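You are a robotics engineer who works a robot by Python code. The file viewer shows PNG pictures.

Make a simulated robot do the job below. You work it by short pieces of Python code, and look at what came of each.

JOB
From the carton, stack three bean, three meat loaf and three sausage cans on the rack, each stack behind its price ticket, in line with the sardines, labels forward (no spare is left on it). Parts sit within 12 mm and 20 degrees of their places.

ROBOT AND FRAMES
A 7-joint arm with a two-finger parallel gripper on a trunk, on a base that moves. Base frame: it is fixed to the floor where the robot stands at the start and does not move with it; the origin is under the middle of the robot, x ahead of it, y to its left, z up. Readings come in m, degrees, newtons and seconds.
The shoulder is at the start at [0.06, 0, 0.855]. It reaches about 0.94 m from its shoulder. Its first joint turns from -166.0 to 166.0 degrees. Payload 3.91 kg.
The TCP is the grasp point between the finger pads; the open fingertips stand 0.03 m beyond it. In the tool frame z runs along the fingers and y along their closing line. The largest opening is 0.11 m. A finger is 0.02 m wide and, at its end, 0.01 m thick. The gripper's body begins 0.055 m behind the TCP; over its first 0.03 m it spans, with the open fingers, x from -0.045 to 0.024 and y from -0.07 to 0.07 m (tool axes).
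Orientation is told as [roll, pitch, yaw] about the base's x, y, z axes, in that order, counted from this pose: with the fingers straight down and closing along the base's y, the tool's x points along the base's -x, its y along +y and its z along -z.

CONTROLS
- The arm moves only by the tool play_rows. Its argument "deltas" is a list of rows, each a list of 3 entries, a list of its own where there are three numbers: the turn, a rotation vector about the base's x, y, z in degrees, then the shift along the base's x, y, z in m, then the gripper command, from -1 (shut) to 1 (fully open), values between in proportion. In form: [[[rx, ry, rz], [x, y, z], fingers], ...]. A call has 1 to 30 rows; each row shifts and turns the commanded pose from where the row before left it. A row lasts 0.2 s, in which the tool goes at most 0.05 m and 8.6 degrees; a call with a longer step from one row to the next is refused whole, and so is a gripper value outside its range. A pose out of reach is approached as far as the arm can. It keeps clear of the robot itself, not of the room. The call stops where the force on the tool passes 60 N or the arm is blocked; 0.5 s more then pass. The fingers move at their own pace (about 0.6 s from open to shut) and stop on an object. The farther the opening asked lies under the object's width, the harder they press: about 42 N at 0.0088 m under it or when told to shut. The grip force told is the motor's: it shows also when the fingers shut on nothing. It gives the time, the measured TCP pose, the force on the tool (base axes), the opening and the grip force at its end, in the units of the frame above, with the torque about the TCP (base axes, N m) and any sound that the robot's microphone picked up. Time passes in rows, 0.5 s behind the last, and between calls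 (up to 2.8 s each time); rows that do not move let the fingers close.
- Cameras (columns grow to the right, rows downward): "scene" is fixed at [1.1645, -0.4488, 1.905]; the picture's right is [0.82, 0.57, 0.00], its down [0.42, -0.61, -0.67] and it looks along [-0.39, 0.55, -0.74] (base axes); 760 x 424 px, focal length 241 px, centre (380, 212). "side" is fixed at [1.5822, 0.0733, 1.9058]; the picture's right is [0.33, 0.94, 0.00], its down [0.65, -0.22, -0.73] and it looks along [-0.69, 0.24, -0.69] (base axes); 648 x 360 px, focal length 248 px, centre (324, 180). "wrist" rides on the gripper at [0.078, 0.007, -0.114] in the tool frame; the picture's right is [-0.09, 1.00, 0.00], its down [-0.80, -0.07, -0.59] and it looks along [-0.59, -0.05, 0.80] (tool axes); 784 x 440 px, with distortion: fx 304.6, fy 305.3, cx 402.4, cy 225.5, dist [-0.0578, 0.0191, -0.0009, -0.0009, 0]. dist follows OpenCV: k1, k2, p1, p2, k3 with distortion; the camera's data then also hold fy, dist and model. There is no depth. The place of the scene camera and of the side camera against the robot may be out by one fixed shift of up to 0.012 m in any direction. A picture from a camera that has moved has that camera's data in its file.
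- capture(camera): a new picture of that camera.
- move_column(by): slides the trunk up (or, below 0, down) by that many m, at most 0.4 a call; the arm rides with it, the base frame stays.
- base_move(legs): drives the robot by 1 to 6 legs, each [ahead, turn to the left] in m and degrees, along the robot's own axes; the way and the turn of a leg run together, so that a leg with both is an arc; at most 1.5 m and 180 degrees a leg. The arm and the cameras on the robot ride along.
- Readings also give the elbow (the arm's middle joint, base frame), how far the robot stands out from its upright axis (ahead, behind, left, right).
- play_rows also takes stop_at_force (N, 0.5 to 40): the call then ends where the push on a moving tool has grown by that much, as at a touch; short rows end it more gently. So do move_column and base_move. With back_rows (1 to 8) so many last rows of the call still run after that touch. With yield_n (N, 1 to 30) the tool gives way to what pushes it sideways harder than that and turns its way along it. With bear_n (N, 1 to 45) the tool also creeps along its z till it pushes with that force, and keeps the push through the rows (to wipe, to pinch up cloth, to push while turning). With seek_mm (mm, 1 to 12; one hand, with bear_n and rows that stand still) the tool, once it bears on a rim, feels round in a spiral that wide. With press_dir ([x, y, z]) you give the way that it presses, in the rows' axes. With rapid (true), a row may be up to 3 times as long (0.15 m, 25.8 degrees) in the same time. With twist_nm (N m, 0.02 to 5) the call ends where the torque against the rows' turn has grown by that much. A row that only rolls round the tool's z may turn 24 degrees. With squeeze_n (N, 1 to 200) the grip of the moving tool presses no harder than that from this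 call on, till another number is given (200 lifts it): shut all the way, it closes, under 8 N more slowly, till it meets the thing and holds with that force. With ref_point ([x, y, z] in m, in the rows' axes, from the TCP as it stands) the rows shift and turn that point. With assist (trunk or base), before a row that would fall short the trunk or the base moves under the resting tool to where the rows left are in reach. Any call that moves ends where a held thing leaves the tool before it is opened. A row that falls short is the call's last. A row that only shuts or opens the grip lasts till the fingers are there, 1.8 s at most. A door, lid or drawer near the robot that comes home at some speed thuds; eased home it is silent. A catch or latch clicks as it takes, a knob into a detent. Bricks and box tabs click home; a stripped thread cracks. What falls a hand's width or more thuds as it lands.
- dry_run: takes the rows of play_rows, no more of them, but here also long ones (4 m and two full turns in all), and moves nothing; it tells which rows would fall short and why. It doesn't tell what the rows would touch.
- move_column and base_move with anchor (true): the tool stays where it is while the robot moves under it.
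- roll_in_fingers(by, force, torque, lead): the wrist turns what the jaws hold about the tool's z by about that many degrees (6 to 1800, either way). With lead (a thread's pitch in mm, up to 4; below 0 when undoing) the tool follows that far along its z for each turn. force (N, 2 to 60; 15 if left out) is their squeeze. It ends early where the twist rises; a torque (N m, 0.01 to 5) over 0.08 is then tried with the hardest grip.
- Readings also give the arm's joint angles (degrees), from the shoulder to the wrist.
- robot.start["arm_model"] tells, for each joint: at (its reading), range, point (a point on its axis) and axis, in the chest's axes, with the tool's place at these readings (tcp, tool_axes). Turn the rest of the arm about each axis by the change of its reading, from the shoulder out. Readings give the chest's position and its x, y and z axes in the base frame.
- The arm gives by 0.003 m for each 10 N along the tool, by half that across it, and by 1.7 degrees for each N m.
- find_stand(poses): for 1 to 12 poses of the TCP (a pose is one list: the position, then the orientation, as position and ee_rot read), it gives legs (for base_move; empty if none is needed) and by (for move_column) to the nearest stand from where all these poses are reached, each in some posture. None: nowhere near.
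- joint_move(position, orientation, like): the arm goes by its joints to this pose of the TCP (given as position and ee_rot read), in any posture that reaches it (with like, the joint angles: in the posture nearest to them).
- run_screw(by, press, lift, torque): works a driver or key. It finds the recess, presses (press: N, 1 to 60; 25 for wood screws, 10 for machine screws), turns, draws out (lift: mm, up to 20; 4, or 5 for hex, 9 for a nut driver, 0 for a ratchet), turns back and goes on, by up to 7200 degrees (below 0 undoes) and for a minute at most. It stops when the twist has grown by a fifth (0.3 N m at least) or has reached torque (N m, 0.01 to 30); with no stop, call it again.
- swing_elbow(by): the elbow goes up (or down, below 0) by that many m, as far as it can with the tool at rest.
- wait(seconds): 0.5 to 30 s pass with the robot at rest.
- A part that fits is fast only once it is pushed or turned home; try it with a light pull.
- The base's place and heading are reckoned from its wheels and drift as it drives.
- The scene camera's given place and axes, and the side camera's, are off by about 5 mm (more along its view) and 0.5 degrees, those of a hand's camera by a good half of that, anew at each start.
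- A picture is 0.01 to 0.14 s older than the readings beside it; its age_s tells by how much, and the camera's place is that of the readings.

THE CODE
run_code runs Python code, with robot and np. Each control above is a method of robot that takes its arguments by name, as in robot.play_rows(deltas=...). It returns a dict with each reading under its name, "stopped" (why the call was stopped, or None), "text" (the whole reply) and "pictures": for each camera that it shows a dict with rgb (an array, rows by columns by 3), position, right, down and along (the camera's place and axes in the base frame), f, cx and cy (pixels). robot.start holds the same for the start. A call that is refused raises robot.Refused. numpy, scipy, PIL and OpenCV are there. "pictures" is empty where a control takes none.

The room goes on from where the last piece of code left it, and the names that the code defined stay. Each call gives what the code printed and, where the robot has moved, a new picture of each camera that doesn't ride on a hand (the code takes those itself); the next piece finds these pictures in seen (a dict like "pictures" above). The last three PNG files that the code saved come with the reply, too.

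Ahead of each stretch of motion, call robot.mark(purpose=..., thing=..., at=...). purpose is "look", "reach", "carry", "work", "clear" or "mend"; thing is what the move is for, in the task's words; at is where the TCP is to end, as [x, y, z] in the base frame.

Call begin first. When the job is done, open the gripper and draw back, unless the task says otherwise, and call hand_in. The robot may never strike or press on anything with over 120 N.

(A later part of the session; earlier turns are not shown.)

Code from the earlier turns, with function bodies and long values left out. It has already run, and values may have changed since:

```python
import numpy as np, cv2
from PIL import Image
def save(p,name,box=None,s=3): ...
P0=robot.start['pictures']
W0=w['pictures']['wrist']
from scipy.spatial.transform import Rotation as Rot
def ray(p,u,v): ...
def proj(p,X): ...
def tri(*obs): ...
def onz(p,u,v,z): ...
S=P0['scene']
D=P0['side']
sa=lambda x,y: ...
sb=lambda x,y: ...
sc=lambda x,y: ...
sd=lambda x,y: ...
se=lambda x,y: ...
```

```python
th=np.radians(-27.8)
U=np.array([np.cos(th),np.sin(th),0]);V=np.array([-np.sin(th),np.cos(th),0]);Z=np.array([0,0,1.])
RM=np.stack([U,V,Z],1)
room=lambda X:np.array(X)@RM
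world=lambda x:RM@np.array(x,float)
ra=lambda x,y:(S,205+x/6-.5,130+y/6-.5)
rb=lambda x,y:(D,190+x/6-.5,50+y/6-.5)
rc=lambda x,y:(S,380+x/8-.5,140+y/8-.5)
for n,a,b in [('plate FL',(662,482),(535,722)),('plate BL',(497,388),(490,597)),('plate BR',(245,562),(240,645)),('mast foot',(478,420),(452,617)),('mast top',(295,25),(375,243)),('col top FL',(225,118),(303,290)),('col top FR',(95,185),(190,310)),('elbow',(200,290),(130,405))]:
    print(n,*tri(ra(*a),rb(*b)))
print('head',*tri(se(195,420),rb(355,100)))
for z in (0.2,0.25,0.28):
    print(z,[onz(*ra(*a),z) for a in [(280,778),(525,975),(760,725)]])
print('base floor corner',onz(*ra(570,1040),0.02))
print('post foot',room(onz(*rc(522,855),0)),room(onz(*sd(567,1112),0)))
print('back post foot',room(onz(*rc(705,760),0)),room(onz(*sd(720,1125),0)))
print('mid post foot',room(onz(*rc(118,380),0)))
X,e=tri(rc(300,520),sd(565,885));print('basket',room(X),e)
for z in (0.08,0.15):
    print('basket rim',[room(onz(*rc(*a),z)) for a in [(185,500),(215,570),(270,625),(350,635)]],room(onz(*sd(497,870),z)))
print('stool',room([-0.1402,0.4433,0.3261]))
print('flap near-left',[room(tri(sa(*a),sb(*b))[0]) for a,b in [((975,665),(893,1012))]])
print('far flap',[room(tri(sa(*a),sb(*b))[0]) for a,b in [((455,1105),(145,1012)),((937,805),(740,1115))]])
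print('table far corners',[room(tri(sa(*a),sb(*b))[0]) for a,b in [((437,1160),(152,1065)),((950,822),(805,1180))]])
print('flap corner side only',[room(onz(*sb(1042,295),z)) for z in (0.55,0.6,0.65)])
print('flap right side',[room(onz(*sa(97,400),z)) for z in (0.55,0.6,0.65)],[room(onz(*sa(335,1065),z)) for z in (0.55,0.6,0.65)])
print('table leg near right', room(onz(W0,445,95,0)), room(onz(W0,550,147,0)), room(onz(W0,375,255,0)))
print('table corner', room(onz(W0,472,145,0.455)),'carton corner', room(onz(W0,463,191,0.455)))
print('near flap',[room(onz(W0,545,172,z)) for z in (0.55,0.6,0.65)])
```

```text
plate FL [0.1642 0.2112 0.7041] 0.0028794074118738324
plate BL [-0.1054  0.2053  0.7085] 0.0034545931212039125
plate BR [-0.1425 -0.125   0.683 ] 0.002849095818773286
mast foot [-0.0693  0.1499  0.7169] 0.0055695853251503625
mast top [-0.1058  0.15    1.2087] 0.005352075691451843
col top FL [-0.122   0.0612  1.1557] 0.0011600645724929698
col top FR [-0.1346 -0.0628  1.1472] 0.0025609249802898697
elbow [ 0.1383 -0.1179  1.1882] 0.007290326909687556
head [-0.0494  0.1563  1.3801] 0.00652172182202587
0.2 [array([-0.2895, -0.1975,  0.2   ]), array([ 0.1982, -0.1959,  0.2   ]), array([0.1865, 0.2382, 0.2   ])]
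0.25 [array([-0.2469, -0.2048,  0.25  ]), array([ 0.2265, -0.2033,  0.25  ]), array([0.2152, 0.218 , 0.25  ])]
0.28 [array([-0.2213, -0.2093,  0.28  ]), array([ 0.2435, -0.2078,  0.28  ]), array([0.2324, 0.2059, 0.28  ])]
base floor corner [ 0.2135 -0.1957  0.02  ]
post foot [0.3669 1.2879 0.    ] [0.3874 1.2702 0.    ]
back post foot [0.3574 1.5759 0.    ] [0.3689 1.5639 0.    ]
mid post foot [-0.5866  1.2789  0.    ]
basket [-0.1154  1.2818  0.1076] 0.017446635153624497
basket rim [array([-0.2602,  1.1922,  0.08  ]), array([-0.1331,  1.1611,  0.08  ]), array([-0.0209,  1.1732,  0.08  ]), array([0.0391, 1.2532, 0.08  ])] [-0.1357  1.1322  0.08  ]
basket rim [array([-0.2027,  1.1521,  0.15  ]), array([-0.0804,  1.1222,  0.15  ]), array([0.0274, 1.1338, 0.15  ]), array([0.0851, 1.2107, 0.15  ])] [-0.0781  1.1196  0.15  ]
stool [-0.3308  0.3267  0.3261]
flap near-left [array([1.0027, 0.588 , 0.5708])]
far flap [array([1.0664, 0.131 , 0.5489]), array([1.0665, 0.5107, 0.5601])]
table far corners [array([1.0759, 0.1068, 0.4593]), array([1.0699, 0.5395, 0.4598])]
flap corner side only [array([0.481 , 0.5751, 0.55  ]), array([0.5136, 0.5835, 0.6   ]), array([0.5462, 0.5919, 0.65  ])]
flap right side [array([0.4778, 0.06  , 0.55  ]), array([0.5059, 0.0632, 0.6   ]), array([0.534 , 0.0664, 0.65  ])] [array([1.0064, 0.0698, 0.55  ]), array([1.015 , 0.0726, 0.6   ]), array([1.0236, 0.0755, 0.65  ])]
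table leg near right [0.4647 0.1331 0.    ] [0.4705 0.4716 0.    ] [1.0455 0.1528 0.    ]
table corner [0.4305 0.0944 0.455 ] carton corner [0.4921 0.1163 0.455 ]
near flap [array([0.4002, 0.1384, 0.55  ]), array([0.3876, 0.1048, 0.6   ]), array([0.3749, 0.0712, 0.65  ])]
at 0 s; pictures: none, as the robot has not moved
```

```python
AM=robot.start['arm_model']
q0=np.radians(AM['at']);QR=np.radians(AM['range']);JP=np.array(AM['point']);JA=np.array(AM['axis']);JA/=np.linalg.norm(JA,axis=1)[:,None]
TCP0=np.array(AM['tcp']);TR0=np.array(AM['tool_axes']).T
Rd=np.diag([-1.,1,-1])
def rv(a,t):
    K=np.array([[0,-a[2],a[1]],[a[2],0,-a[0]],[-a[1],a[0],0]]);return np.eye(3)+np.sin(t)*K+(1-np.cos(t))*K@K
def Rz(d): return rv(Z,np.radians(d))
def fk(q,ch):
    R,t=ch[1].copy(),np.array(ch[0],float);pts=[];axs=[];Rs=[]
    for i in range(7):
        p=R@JP[i]+t;a=R@JA[i];pts.append(p);axs.append(a)
        Ri=rv(a,q[i]-q0[i]);R=Ri@R;t=Ri@(t-p)+p;Rs.append(R)
    return R@TCP0+t,R@TR0,np.array(pts),np.array(axs)
def ik(p,R,ch,qs,it=60,qpref=None,k=0.1):
    q=np.array(qs,float)
    for _ in range(it):
        P,RR,pts,axs=fk(q,ch)
        e=np.r_[p-P,0.3*Rot.from_matrix(R@RR.T).as_rotvec()]
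        J=np.vstack([np.cross(axs,P-pts).T,0.3*axs.T])
        Ji=J.T@np.linalg.inv(J@J.T+1e-4*np.eye(6))
        dq=Ji@e
        if qpref is not None and _<it-15: dq+=(np.eye(7)-Ji@J)@(k*(qpref-q))
        m=np.abs(dq).max()
        if m>0.3:dq*=0.3/m
        q=np.clip(q+dq,QR[:,0],QR[:,1])
        if np.linalg.norm(e)<2e-5 and qpref is None:break
    P,RR,pts,axs=fk(q,ch)
    return q,np.linalg.norm(np.r_[p-P,0.3*Rot.from_matrix(R@RR.T).as_rotvec()])
def e2R(e): return Rot.from_euler('xyz',e,degrees=True).as_matrix()@Rd
def R2e(R): return Rot.from_matrix(R@Rd.T).as_euler('xyz',degrees=True)
def chest(r): return (np.array(r['chest position']),np.array(r['chest axes']).T)
print(fk(q0,chest(robot.start))[:2])
def Rplace(pitch,yaw=0):
    # tool z into the rack, pitched down; tool x up
    d=Rz(yaw)@V;z=d*np.cos(np.radians(pitch))-Z*np.sin(np.radians(pitch));x=d*np.sin(np.radians(pitch))+Z*np.cos(np.radians(pitch))
    return np.stack([x,np.cross(z,x),z],1)
cans={'red1':(0.779,0.337),'red2':(0.834,0.438),'red3':(0.906,0.331),'y1':(0.67,0.284),'y2':(.73,.41),'y3':(.573,.408),'o1':(.537,.282),'o2':(.519,.409),'o3':(.63,.48),'oU':(.847,.243)}
for (u0,v0,h,zc) in [(0.60,0.89,-135,0.95),(0.55,0.86,-150,0.95),(0.36,0.83,20,0.9)]:
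    ch=(world([u0,v0,zc]),Rz(h-27.8));sh=ch[0]+ch[1]@[0.06,0,0]
    print('stand',u0,v0,h,'shoulder',room(sh))
    for n,c in cans.items():
        p=world([*c,0.505]);d=ch[1].T@(p-sh);az=np.arctan2(d[1],d[0])
        qs=np.array([-az,1.2,0,1,0,1,0]);R=Rz(np.degrees(az)+h-27.8)@Rd
        q,e=ik(p,R,ch,qs);print(n,np.degrees(q).round(),round(e,4),room(fk(q,ch)[2][3]))
    for u in (0.18,0.32):
      for z in (1.11,1.29):
        R=Rplace(25);p=world([u,1.34,z]);d=ch[1].T@(p-0.205*R[:,2]-sh);az=np.arctan2(d[1],d[0])
        best=[]
        for s5,s6,s7 in [(0,-1,3),(0,-1,-3),(1.5,1,1.5),(-1.5,1,-1.5),(1.5,1,-1.5),(-1.5,1,1.5),(1.5,-1,1.5),(-1.5,-1,-1.5),(1.5,-1,-1.5),(-1.5,-1,1.5)]:
            q,e=ik(p,R,ch,np.array([-az,0.2,0,1.7,s5,s6,s7]),qpref=None)
            if e<1e-3 and not any(np.abs(q-b).max()<0.8 for b in best):best.append(q)
        for q in best: print('  place',u,z,np.degrees(q).round(),room(fk(q,ch)[2][3]))
```

```text
(array([ 0.3552, -0.1972,  0.6984]), array([[-1.    , -0.0001,  0.0001],
       [-0.0001,  1.    ,  0.    ],
       [-0.0001,  0.    , -1.    ]]))
stand 0.6 0.89 -135 shoulder [0.5576 0.8476 0.95  ]
red1 [-68.  75.   0.  81.   0.  25.   0.] 0.0 [0.7075 0.502  1.0127]
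red2 [-79.  71.   0.  95.   0.  14.   0.] 0.0 [0.7652 0.54   1.04  ]
red3 [-79.  82.   0.  61.   0.  37.   0.] 0.0 [0.7709 0.5313 0.9662]
y1 [-56.  76.   0.  76.   0.  28.   0.] 0.0 [0.6316 0.4766 1.0023]
y2 [-67.  70.   0. 100.   0.  11.   0.] 0.0 [0.693  0.504  1.0473]
y3 [-47.  68.   0. 106.   0.   6.   0.] 0.0 [0.5705 0.4805 1.0546]
o1 [-43.  76.   0.  78.   0.  26.   0.] 0.0 [0.5439 0.4703 1.0075]
o2 [-40.  68.   0. 106.   0.   6.   0.] 0.0 [0.5254 0.4817 1.0545]
o3 [-56.  67.   0. 117.  -0.  -5.   0.] 0.0 [0.6282 0.4894 1.062 ]
oU [-71.  91.   0.  40.   0.  49.   0.] 0.0 [0.7215 0.5052 0.9087]
  place 0.18 1.11 [ 81.  18.  -4.  96. 104. -45.  99.] [0.4375 0.9379 1.3011]
  place 0.18 1.11 [ 86.  17.   2.  96. -78.  47. -81.] [0.4427 0.9443 1.3012]
  place 0.18 1.11 [  31.   46.  -87.   96. -164.  -22.   34.] [0.2801 0.8169 1.2107]
  place 0.18 1.29 [ 82.  16.  -3.  68. 125. -58.  65.] [0.4452 0.934  1.3047]
  place 0.18 1.29 [  87.   16.    4.   68.  -57.   59. -114.] [0.4502 0.9402 1.3047]
  place 0.18 1.29 [  38.   39.  -91.   68. -164.  -47.   27.] [0.3155 0.8569 1.2453]
  place 0.32 1.11 [ 96.   3.  -1. 114.  94. -34. 103.] [0.52   0.8954 1.3271]
  place 0.32 1.11 [ 99.   3.   2. 114. -86.  34. -77.] [0.5209 0.8961 1.3271]
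  place 0.32 1.11 [  24.   32.  -95.  114. -164.   -8.   19.] [0.3568 0.8124 1.273 ]
  place 0.32 1.29 [ 97.   0.  -0.  88. 128. -45.  60.] [0.5338 0.8783 1.33  ]
  place 0.32 1.29 [ 100.    0.    3.   88.  -52.   45. -120.] [0.5338 0.8783 1.33  ]
stand 0.55 0.86 -150 shoulder [0.498 0.83  0.95 ]
red1 [-90.  76.   0.  78.   0.  26.   0.] 0.0 [0.6851 0.5019 1.0066]
red2 [-101.   72.    0.   90.    0.   18.    0.] 0.0 [0.7408 0.5468 1.0317]
red3 [-99.  85.   0.  53.   0.  42.   0.] 0.0 [0.7397 0.5344 0.9444]
y1 [-77.  76.   0.  76.   0.  27.   0.] 0.0 [0.6116 0.4694 1.0036]
y2 [-89.  70.   0.  98.   0.  12.   0.] 0.0 [0.6769 0.5061 1.0446]
y3 [-70.  68.   0. 108.   0.   4.   0.] 0.0 [0.5622 0.469  1.0566]
o1 [-64.  74.   0.  82.   0.  23.   0.] 0.0 [0.5247 0.4549 1.0165]
o2 [-63.  68.   0. 109.   0.   3.   0.] 0.0 [0.5163 0.4641 1.0578]
o3 [-81.  67.   0. 117.  -0.  -5.   0.] 0.0 [0.6269 0.4884 1.062 ]
oU [-91.  95.   0.  31.   0.  55.   0.] 0.0 [0.6901 0.507  0.8822]
  place 0.18 1.11 [ 72.  13.  -4. 102. 100. -39. 100.] [0.4097 0.9135 1.3121]
  place 0.18 1.11 [ 77.  13.   2. 102. -81.  40. -80.] [0.4147 0.9184 1.3121]
  place 0.18 1.11 [  17.   40.  -87.  102. -164.  -15.   28.] [0.2479 0.8112 1.238 ]
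  place 0.18 1.29 [ 73.  11.  -3.  76. 127. -51.  62.] [0.4213 0.9048 1.3166]
  place 0.18 1.29 [  79.   11.    4.   76.  -55.   52. -117.] [0.4255 0.909  1.3166]
  place 0.18 1.29 [  22.   34.  -93.   76. -164.  -41.   21.] [0.2817 0.8362 1.2647]
  place 0.32 1.11 [ 92.   1.   1. 117.  89. -26. 104.] [0.477  0.8684 1.3294]
  place 0.32 1.11 [ 93.   1.   2. 117. -91.  26. -76.] [0.4771 0.8684 1.3294]
  place 0.32 1.29 [ 93.  -3.   2.  91. 135. -38.  51.] [0.4876 0.8478 1.3314]
  place 0.32 1.29 [ 164.   -7.   65.   91.  -30.   34. -139.] [0.4513 0.831  1.3291]
  place 0.32 1.29 [  93.   -3.    1.   91.  -45.   38. -129.] [0.4878 0.8479 1.3314]
stand 0.36 0.83 20 shoulder [0.4164 0.8505 0.9   ]
red1 [75. 76.  0. 65.  0. 39.  0.] 0.0 [0.6342 0.5421 0.9569]
red2 [65. 71.  0. 77.  0. 32.  0.] 0.0 [0.6807 0.5895 0.9885]
red3 [ 67. 102.  -0.   7.   0.  71.  -0.] 0.005 [0.6662 0.5854 0.7857]
y1 [86. 75.  0. 68.  0. 38.  0.] 0.0 [0.5703 0.5069 0.9637]
y2 [75. 67.  0. 89.  0. 24.  0.] 0.0 [0.6277 0.5538 1.0147]
y3 [ 91.  62.   0. 105.  -0.  13.   0.] 0.0 [0.5346 0.5166 1.0427]
o1 [98. 70.  0. 79.  0. 31.  0.] 0.0 [0.4933 0.488  0.9922]
o2 [ 97.  62.   0. 108.  -0.  10.   0.] 0.0 [0.4962 0.5074 1.0473]
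o3 [ 80.  61.   0. 113.  -0.   7.   0.] 0.0 [0.5911 0.5476 1.0534]
oU [75. 93. -0. 23.  0. 63. -0.] 0.0354 [0.6345 0.5429 0.84  ]
  place 0.18 1.11 [-108.    1.   -0.  109.  106.  -35.   89.] [0.3902 0.8841 1.2796]
  place 0.18 1.11 [-106.    1.    2.  109.  -74.   35.  -91.] [0.3904 0.8843 1.2796]
  place 0.18 1.29 [-108.    1.   -0.   79.  134.  -51.   51.] [0.3878 0.8872 1.2791]
  place 0.18 1.29 [ 14. -43.  62.  79.  51.  53. 172.] [0.1682 0.8556 1.1903]
  place 0.18 1.29 [-105.    1.    3.   79.  -46.   51. -129.] [0.3881 0.8874 1.2791]
  place 0.32 1.11 [-66. -10.  19. 119. 118. -13.  71.] [0.4021 0.8222 1.2806]
  place 0.32 1.11 [ -25.  -17.   51.  119.    6.    7. -172.] [0.3349 0.8103 1.271 ]
  place 0.32 1.11 [ -8. -26.  60. 119.  65.  15. 134.] [0.2701 0.8098 1.2505]
  place 0.32 1.11 [ -88.   -9.   -1.  119.  -70.   17. -103.] [0.424  0.8286 1.2812]
  place 0.32 1.11 [ -13.  -23.   58.  119. -126.  -11.  -36.] [0.2918 0.8087 1.2586]
  place 0.32 1.29 [  7. -31.  55.  89.  48.  46. 157.] [0.2395 0.8405 1.2384]
  place 0.32 1.29 [ -33.  -13.   42.   89.   -0.   36. -170.] [0.3604 0.819  1.2765]
  place 0.32 1.29 [ -94.   -9.   -6.   89.  -28.   39. -150.] [0.4283 0.833  1.2814]
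  place 0.32 1.29 [-93.  -9.  -5.  89. 152. -39.  30.] [0.4274 0.8326 1.2814]
  place 0.32 1.29 [ -16.  -18.   51.   89. -164.  -37.   -2.] [0.3224 0.819  1.2689]
at 0 s; pictures: none, as the robot has not moved
```

```python
from scipy.optimize import minimize
print('stool legs',[room(onz(*rb(*a),0)) for a in [(610,910),(724,920),(745,840)]],[room(onz(*ra(*a),0)) for a in [(660,652),(775,610)]])
print('stool rim',[room(onz(*rb(*a),0.326)) for a in [(580,755),(760,748),(670,690),(670,812)]])
def drive(legs,s=(0,0,27.8),n=16):
    u,v,h=s;out=[]
    for a,t in legs:
        for i in range(n):
            hm=np.radians(h+t/n/2);u+=a/n*np.cos(hm);v+=a/n*np.sin(hm);h+=t/n;out.append((u,v,h))
    return np.array(out)
obs=[(-0.331,0.327,0.16),(0.48,0.145,0.035),(0.48,0.49,0.035),(0.48,0.32,0.03),(0.75,0.50,0.02),(0.6,0.50,0.02),(1.04,0.49,0.035),(-0.10,1.29,0.18),(0.38,1.28,0.03)]+[(u,1.27,0.03) for u in np.arange(-0.5,0.4,0.05)]
obs=np.array(obs)
def clr(path):
    h=np.radians(path[:,2])[:,None];du=obs[None,:,0]-path[:,0:1];dv=obs[None,:,1]-path[:,1:2]
    x=np.abs(du*np.cos(h)+dv*np.sin(h))-0.25;y=np.abs(-du*np.sin(h)+dv*np.cos(h))-0.22
    return (np.hypot(np.maximum(x,0),np.maximum(y,0))+np.minimum(np.maximum(x,y),0)-obs[None,:,2])
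def cost(x):
    p=drive(x.reshape(-1,2)*[1,100]);c=clr(p)
    return 30*((p[-1,0]-.6)**2+(p[-1,1]-.9)**2)+((p[-1,2]+60)/100)**2*5+np.sum(np.maximum(0.085-c,0)**2)*20+0.01*np.sum(x**2)
x0=np.array([[.2,.6],[.4,-.05],[.45,-.8],[.2,-.6]]).ravel()
r=minimize(cost,x0,method='Powell');r=minimize(cost,r.x,method='BFGS');legs=(r.x.reshape(-1,2)*[1,100]).round(3);p=drive(legs);print(legs,p[15::16],clr(p).min(0).round(3))
```

```text
stool legs [array([-0.2652,  0.2129,  0.    ]), array([-0.2723,  0.4098,  0.    ]), array([-0.4647,  0.4106,  0.    ])] [array([-0.2933,  0.2183,  0.    ]), array([-0.2893,  0.414 ,  0.    ])]
stool rim [array([-0.2967,  0.1868,  0.326 ]), array([-0.3558,  0.4643,  0.326 ]), array([-0.4743,  0.2923,  0.326 ]), array([-0.1928,  0.3548,  0.326 ])]
[[   0.095   40.218]
 [   0.436   24.183]
 [   0.74  -104.031]
 [  -0.03   -47.551]] [[  0.0624   0.0691  68.018 ]
 [  0.1367   0.4954  92.201 ]
 [  0.6278   0.9102 -11.83  ]
 [  0.6041   0.9272 -59.381 ]] [0.059 0.074 0.063 0.075 0.082 0.07  0.227 0.156 0.081 0.586 0.546 0.506 0.467 0.43  0.394 0.357 0.323 0.291 0.258 0.228 0.201 0.174 0.151 0.128 0.11  0.092
 0.081]
at 0 s; pictures: none, as the robot has not moved
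```

```python
obs[0]=(-0.36,0.32,0.155)
def cost(x):
    p=drive(x.reshape(-1,2)*[1,100]);c=clr(p)
    return 200*((p[-1,0]-.6)**2+(p[-1,1]-.9)**2)+((p[-1,2]+60)/100)**2*20+np.sum(np.maximum(0.085-c,0)**2)*20+0.01*np.sum(x**2)+50*np.sum(np.minimum(x[::2],0)**2)
r=minimize(cost,r.x,method='BFGS');legs=(r.x.reshape(-1,2)*[1,100]).round(3);legs[:,0]=np.maximum(legs[:,0],0);p=drive(legs);print(legs,p[15::16],clr(p).min(0).round(3))
def show(r):
    print('t',r['time'],'stopped',r['stopped'],'room pos',room(r['position']),'rot',r['ee_rot'],'F',r['ft_force'],'open',r['opening'],r['gripper_force'])
    print('  q',r['joint angles'],'elbow',room(r['elbow']),'base',r['robot x, y, heading'],'chest',room(r['chest position']))
    for l in r['text'].split('\n'):
        if l.split(':')[0] not in ('time','position','ee_rot','ft_force','moment','opening','gripper_force','joint angles','elbow','trunk travel left (down, up)','robot x, y, heading','stands out','chest position','chest axes'): print('  >',l)
assert clr(p).min()>0.06
robot.mark(purpose='reach',thing='cans in the carton',at=list(world([0.61,0.50,0.85])))
last=robot.move_column(by=0.14);show(last)
last=robot.base_move(legs=legs[:2].tolist());show(last)
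```

```text
[[  0.099  49.63 ]
 [  0.431   4.494]
 [  0.678 -81.951]
 [  0.    -59.899]] [[  0.0583   0.0762  77.43  ]
 [  0.1355   0.5002  81.924 ]
 [  0.6052   0.9077  -0.027 ]
 [  0.6052   0.9077 -59.926 ]] [0.079 0.083 0.074 0.113 0.08  0.055 0.235 0.192 0.072 0.618 0.579 0.54  0.502 0.465 0.428 0.394 0.359 0.326 0.295 0.265 0.237 0.209 0.185 0.162 0.143 0.111
 0.081]
Traceback (most recent call last):
  File "code8", line 12, in <module>
    assert clr(p).min()>0.06
           ^^^^^^^^^^^^^^^^^
AssertionError
at 0 s; pictures: none, as the robot has not moved
```

```python
robot.mark(purpose='reach',thing='cans in the carton',at=list(world([0.61,0.50,0.84])))
last=robot.move_column(by=0.14);show(last)
last=robot.base_move(legs=legs.tolist());show(last)
w=robot.capture(camera='wrist')['pictures']['wrist'];W1=w
save(w,'c.png',None,2)
```

```text
t 2.3 stopped None room pos [ 0.4067 -0.0085  0.8399] rot [0.0, 0.0, -0.1] F [-0.2, 0.3, 0.7] open 0.1099 0.1
  q [44.7, 19.8, 12.3, 133.5, -9.0, 27.4, -25.1] elbow [ 0.2121 -0.0099  1.3388] base [-0.0015, 0.0002, 0.1] chest [0.0006 0.0011 0.9938]
t 13.2 stopped None room pos [0.6235 0.5163 0.8401] rot [-0.1, 0.0, -84.8] F [0.1, 0.3, -1.1] open 0.1099 0.0
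  q [44.7, 19.7, 12.3, 133.6, -8.9, 27.4, -25.2] elbow [0.6039 0.7138 1.3372] base [0.9586, 0.5394, -84.8] chest [0.5956 0.9227 0.9926]
  > cut short: leg 3
at 13 s; pictures: scene, side, c.png
```

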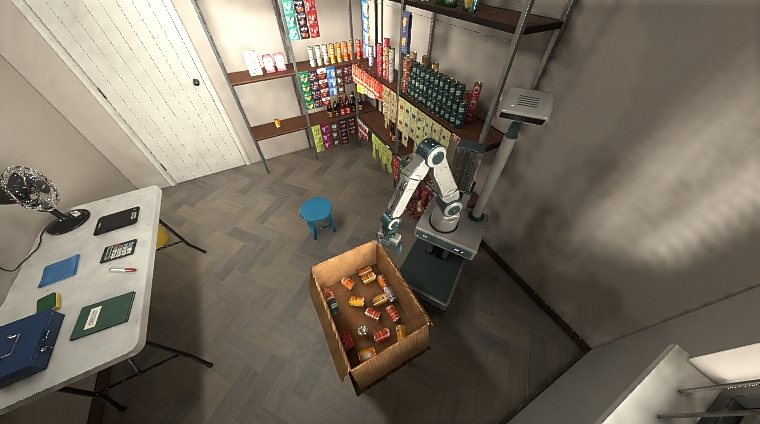

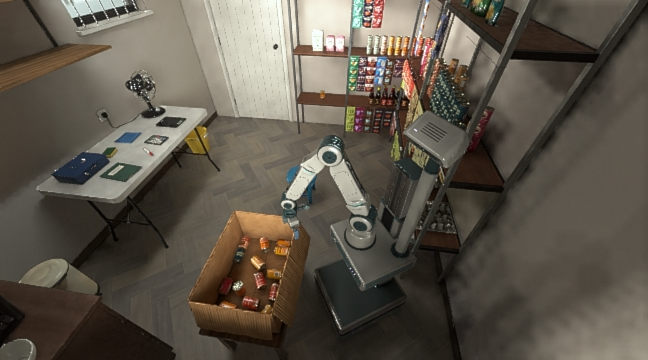

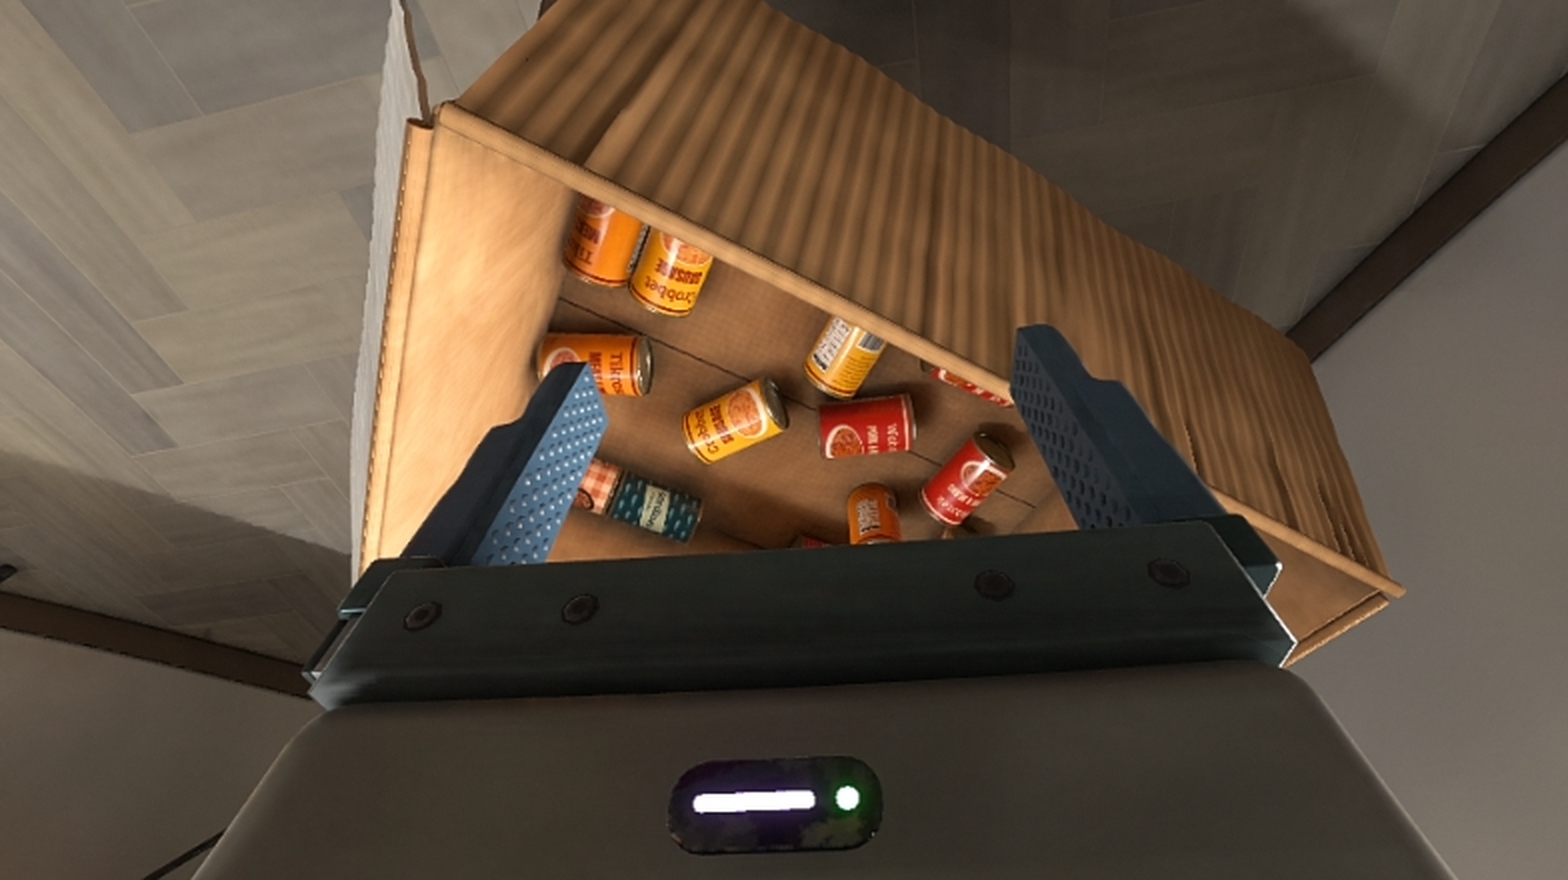

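```python
print(last['text'])
S1=seen['scene'];D1=seen['side']
d=np.abs(S1['rgb'].astype(int)-S['rgb'].astype(int)).max(2);d2=np.abs(D1['rgb'].astype(int)-D['rgb'].astype(int)).max(2)
im=np.zeros((424+360,760),np.uint8);im[:424]=np.clip(d*3,0,255);im[424:,:648]=np.clip(d2*3,0,255)
save(im,'a.png',None,1.6)
save(W1,'b.png',(250,80,540,290),5)
save(D1,'c.png',(270,90,520,345),4)
```

```text
time: 13.2
position: [0.7923, 0.1659, 0.8401]
ee_rot: [-0.1, 0.0, -84.8]
ft_force: [0.1, 0.3, -1.1]
moment: [0.0, -0.02, -0.02]
opening: 0.1099
gripper_force: 0.0
joint angles: [44.7, 19.7, 12.3, 133.6, -8.9, 27.4, -25.2]
elbow: [0.8671, 0.3498, 1.3372]
trunk travel left (down, up): [-0.438, 0.172]
robot x, y, heading: [0.9586, 0.5394, -84.8]
stands out: [0.412, 0.256, 0.258, 0.267]
chest position: [0.9572, 0.5384, 0.9926]
chest axes: [[0.0903, -0.9959, 0.0002], [0.9959, 0.0903, -0.0001], [0.0001, 0.0002, 1.0]]
cut short: leg 3
at 13 s; pictures: a.png, b.png, c.png
```

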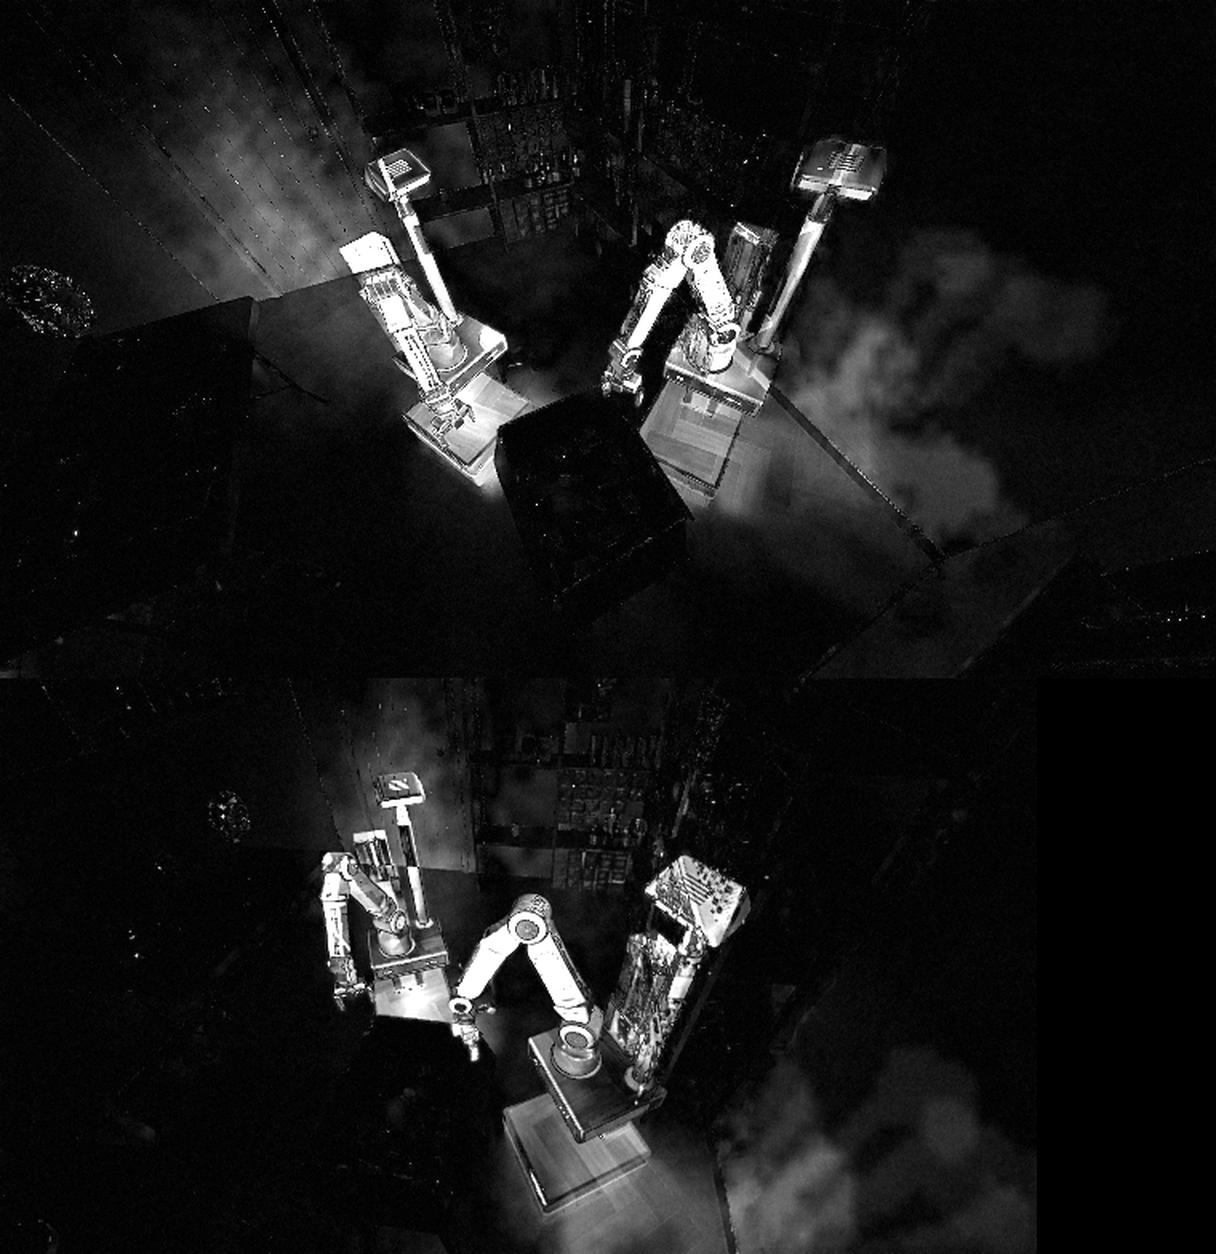

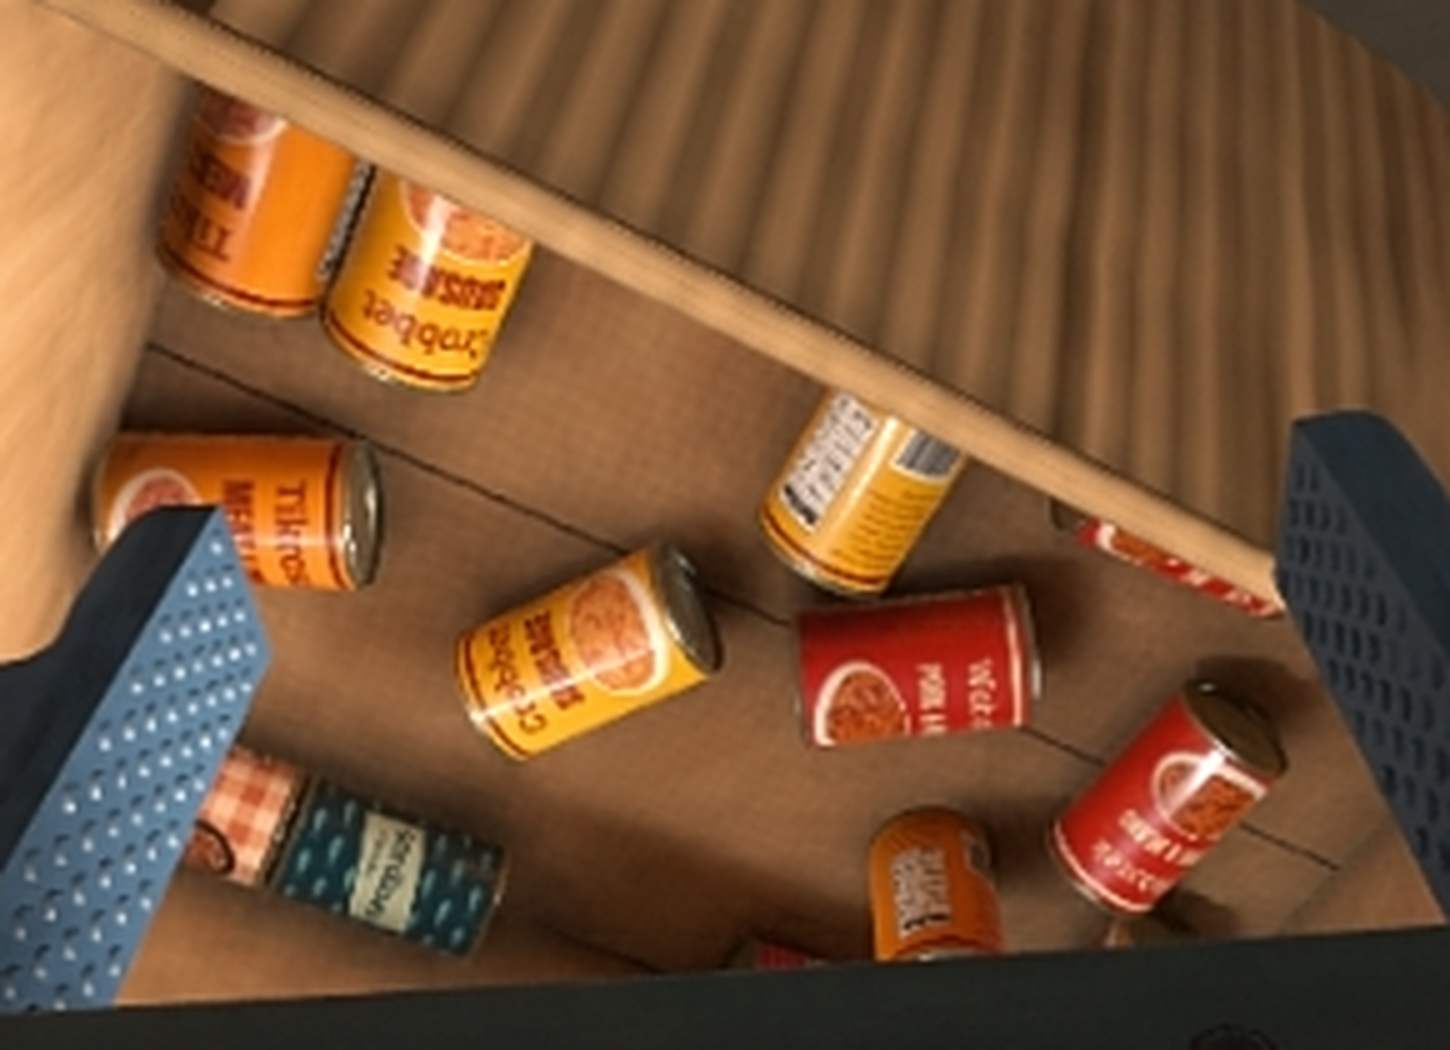

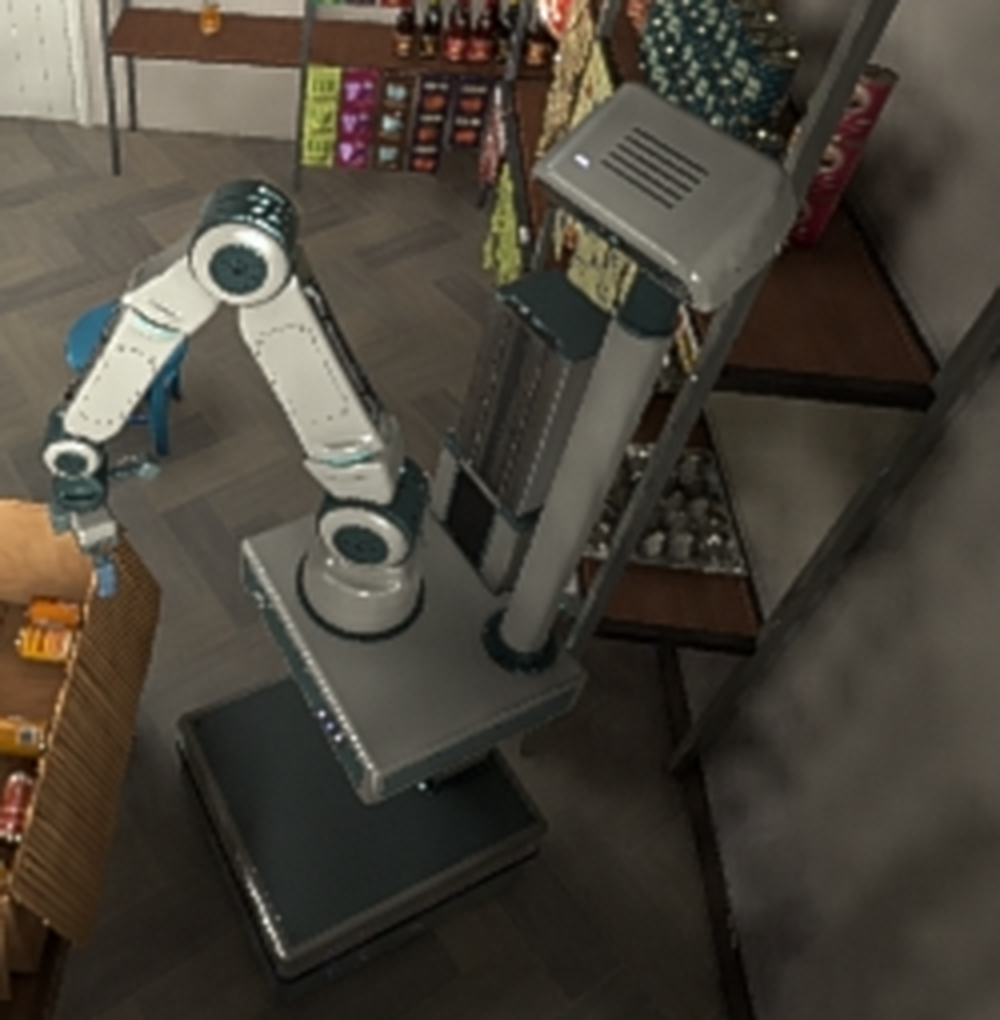

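```python
ch=chest(last);q=np.radians(last['joint angles']);P,R,pts,axs=fk(q,ch)
def overlay(p,Xs,name,box,s,col=(0,255,0),lines=()):
    im=np.array(Image.fromarray(p['rgb']).crop(box).resize((int((box[2]-box[0])*s),int((box[3]-box[1])*s)),Image.LANCZOS))
    f=lambda X:((proj(p,X)+.5-np.array(box[:2]))*s-.5)
    if len(Xs):
        for uv in f(Xs): cv2.circle(im,tuple(int(round(a)) for a in uv),3,col,-1)
    for L in lines:
        cv2.polylines(im,[(f(L)*16).round().astype(np.int32)],False,col,1,cv2.LINE_AA,4)
    if name: Image.fromarray(im).save(name)
    return im
plate=[ch[0]+ch[1]@np.array(x) for x in [(0.164,0.211,-0.15),(-0.105,0.205,-0.15),(0.164,-0.125,-0.15),(-0.069,0.15,-0.137)]]
basec=[ch[0]*[1,1,0]+ch[1]@np.array(x) for x in [(0.24,0.208,0.28),(0.24,-0.208,0.28),(-0.225,0.208,0.28)]]
tips=[P+R@[0,s*0.06,0.03] for s in (1,-1)]+[W1['position']]
overlay(S1,list(pts)+plate+basec+tips,'a.png',(360,120,520,320),6)
overlay(D1,list(pts)+plate+basec+tips,'b.png',(270,120,440,345),5)
rim=[world([u,v,0.728]) for u,v in [(0.482,0.12),(0.482,0.51),(1.014,0.515),(1.015,0.12),(0.482,0.12)]]
rimL=[np.linspace(rim[i],rim[i+1],20) for i in range(4)]
overlay(W1,[world([*c,0.495]) for c in cans.values()],'c.png',(0,0,784,440),2,lines=rimL)
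```

```text
at 13 s; pictures: a.png, b.png, c.png
```

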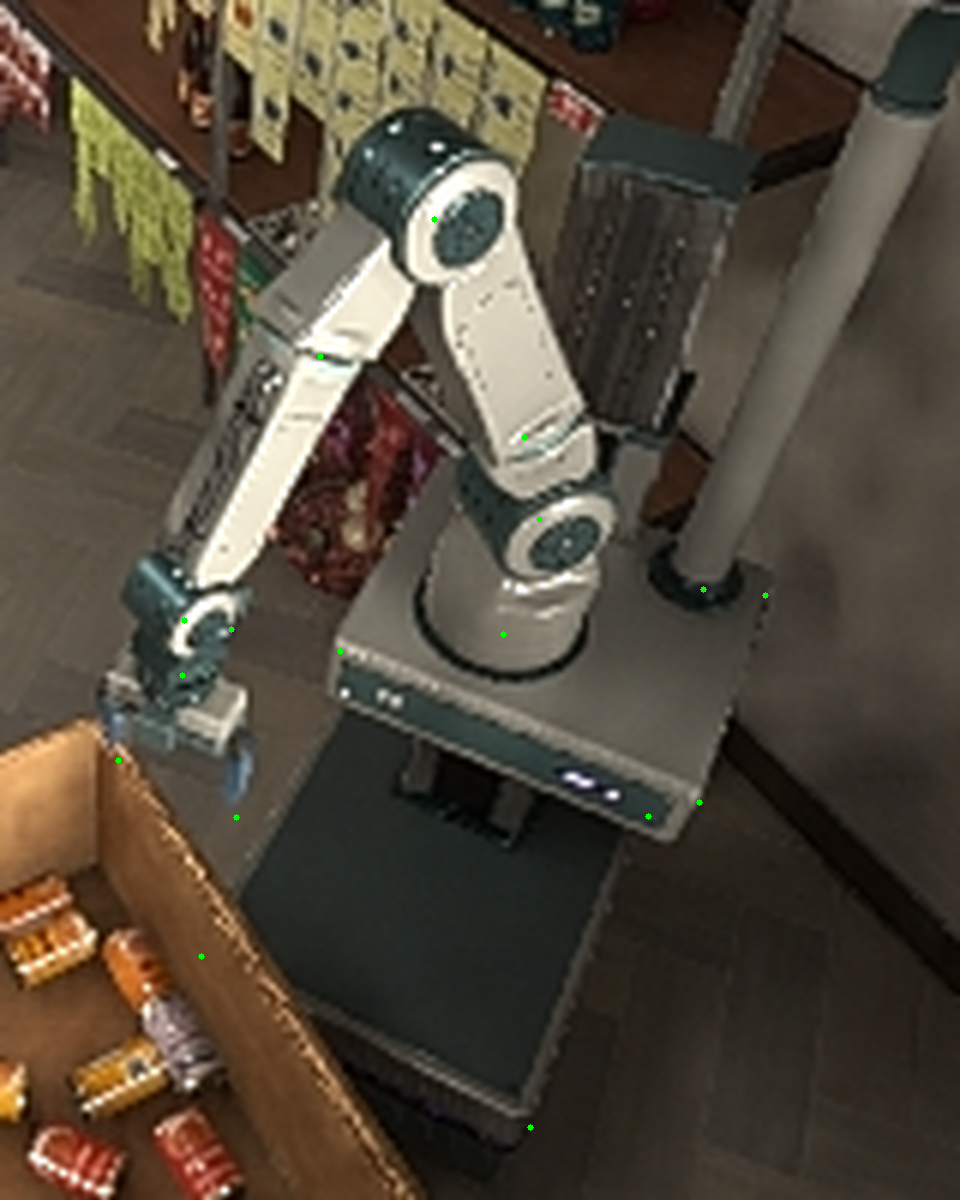

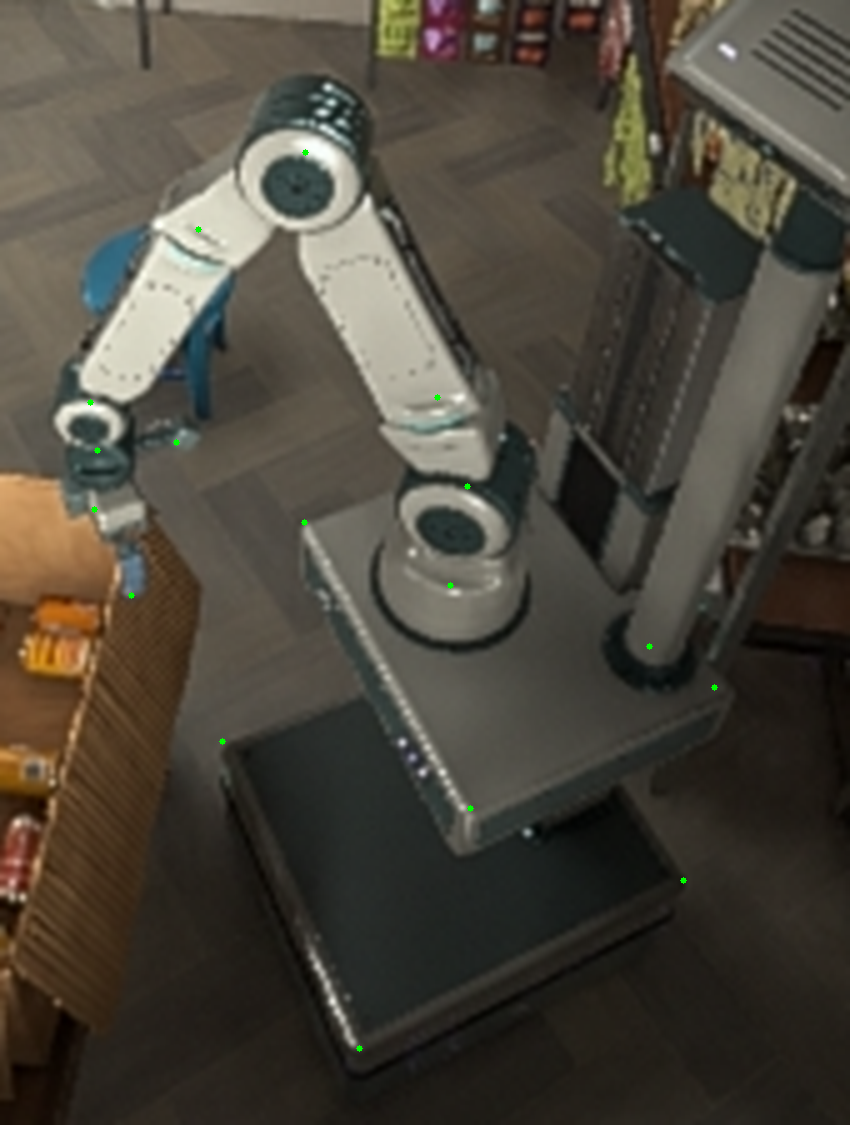

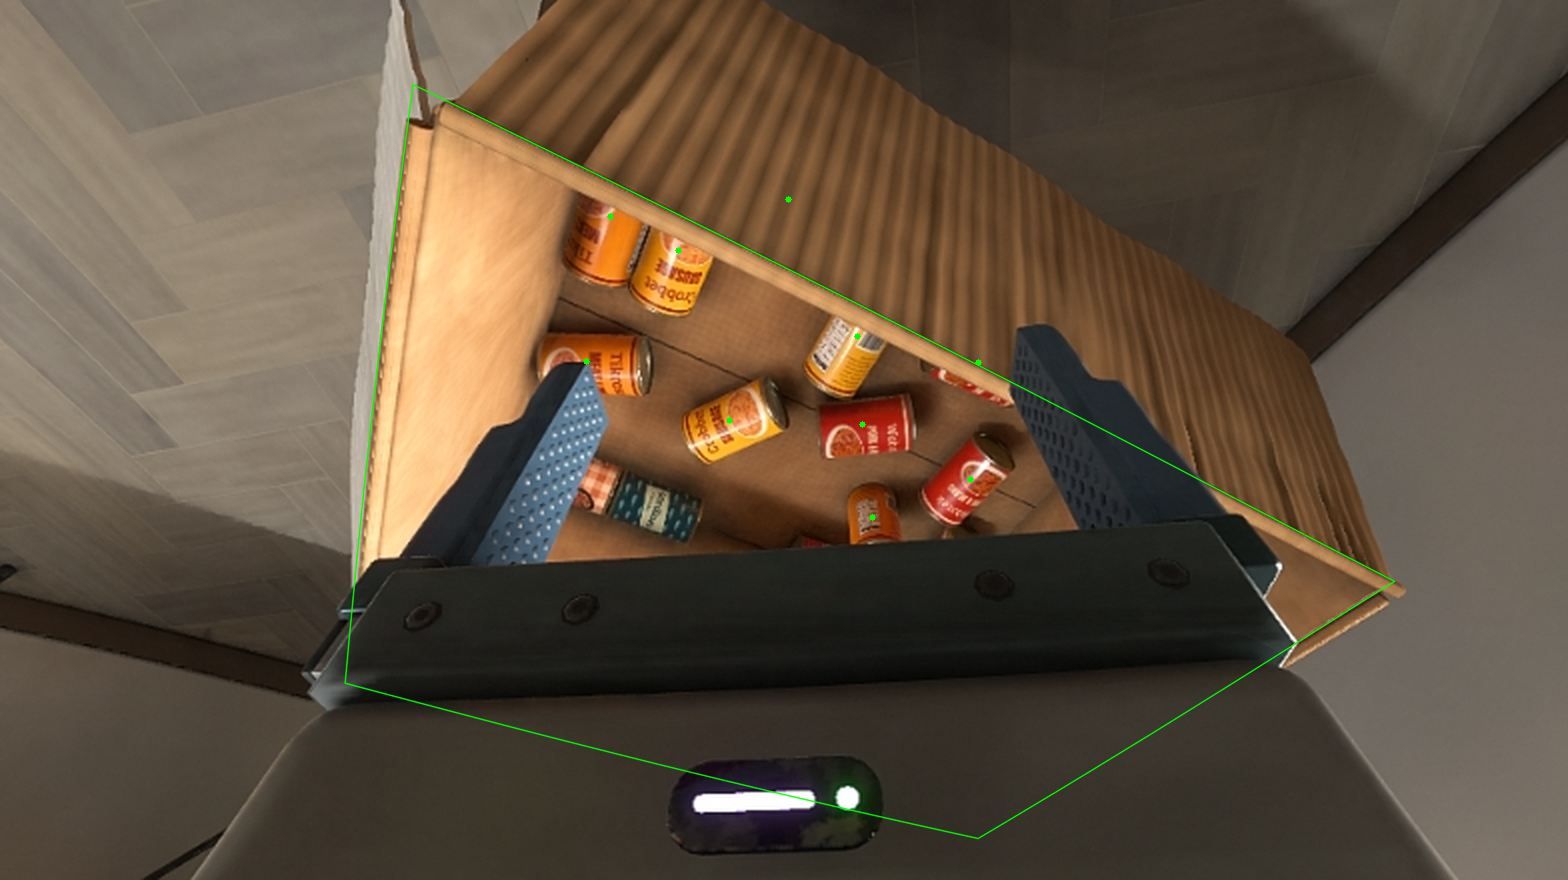

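```python
robot.mark(purpose='reach',thing='cans in the carton',at=list(last['position']))
last=robot.base_move(legs=[[0.025,-68]],anchor=True);show(last)
w=robot.capture(camera='wrist')['pictures']['wrist'];W2=w
overlay(W2,[world([*c,0.495]) for c in cans.values()],'c.png',(0,0,784,440),2,lines=rimL);
```

```text
t 23.3 stopped None room pos [0.6323 0.5187 0.8397] rot [-0.2, 0.1, -84.0] F [-0.2, -1.0, 0.1] open 0.1099 0.1
  q [-17.3, 20.5, 32.0, 136.5, -24.0, 28.0, 1.2] elbow [0.5346 0.6874 1.3403] base [0.9496, 0.5164, -151.7] chest [0.595  0.8987 0.9932]
at 23 s; pictures: scene, side, c.png
```

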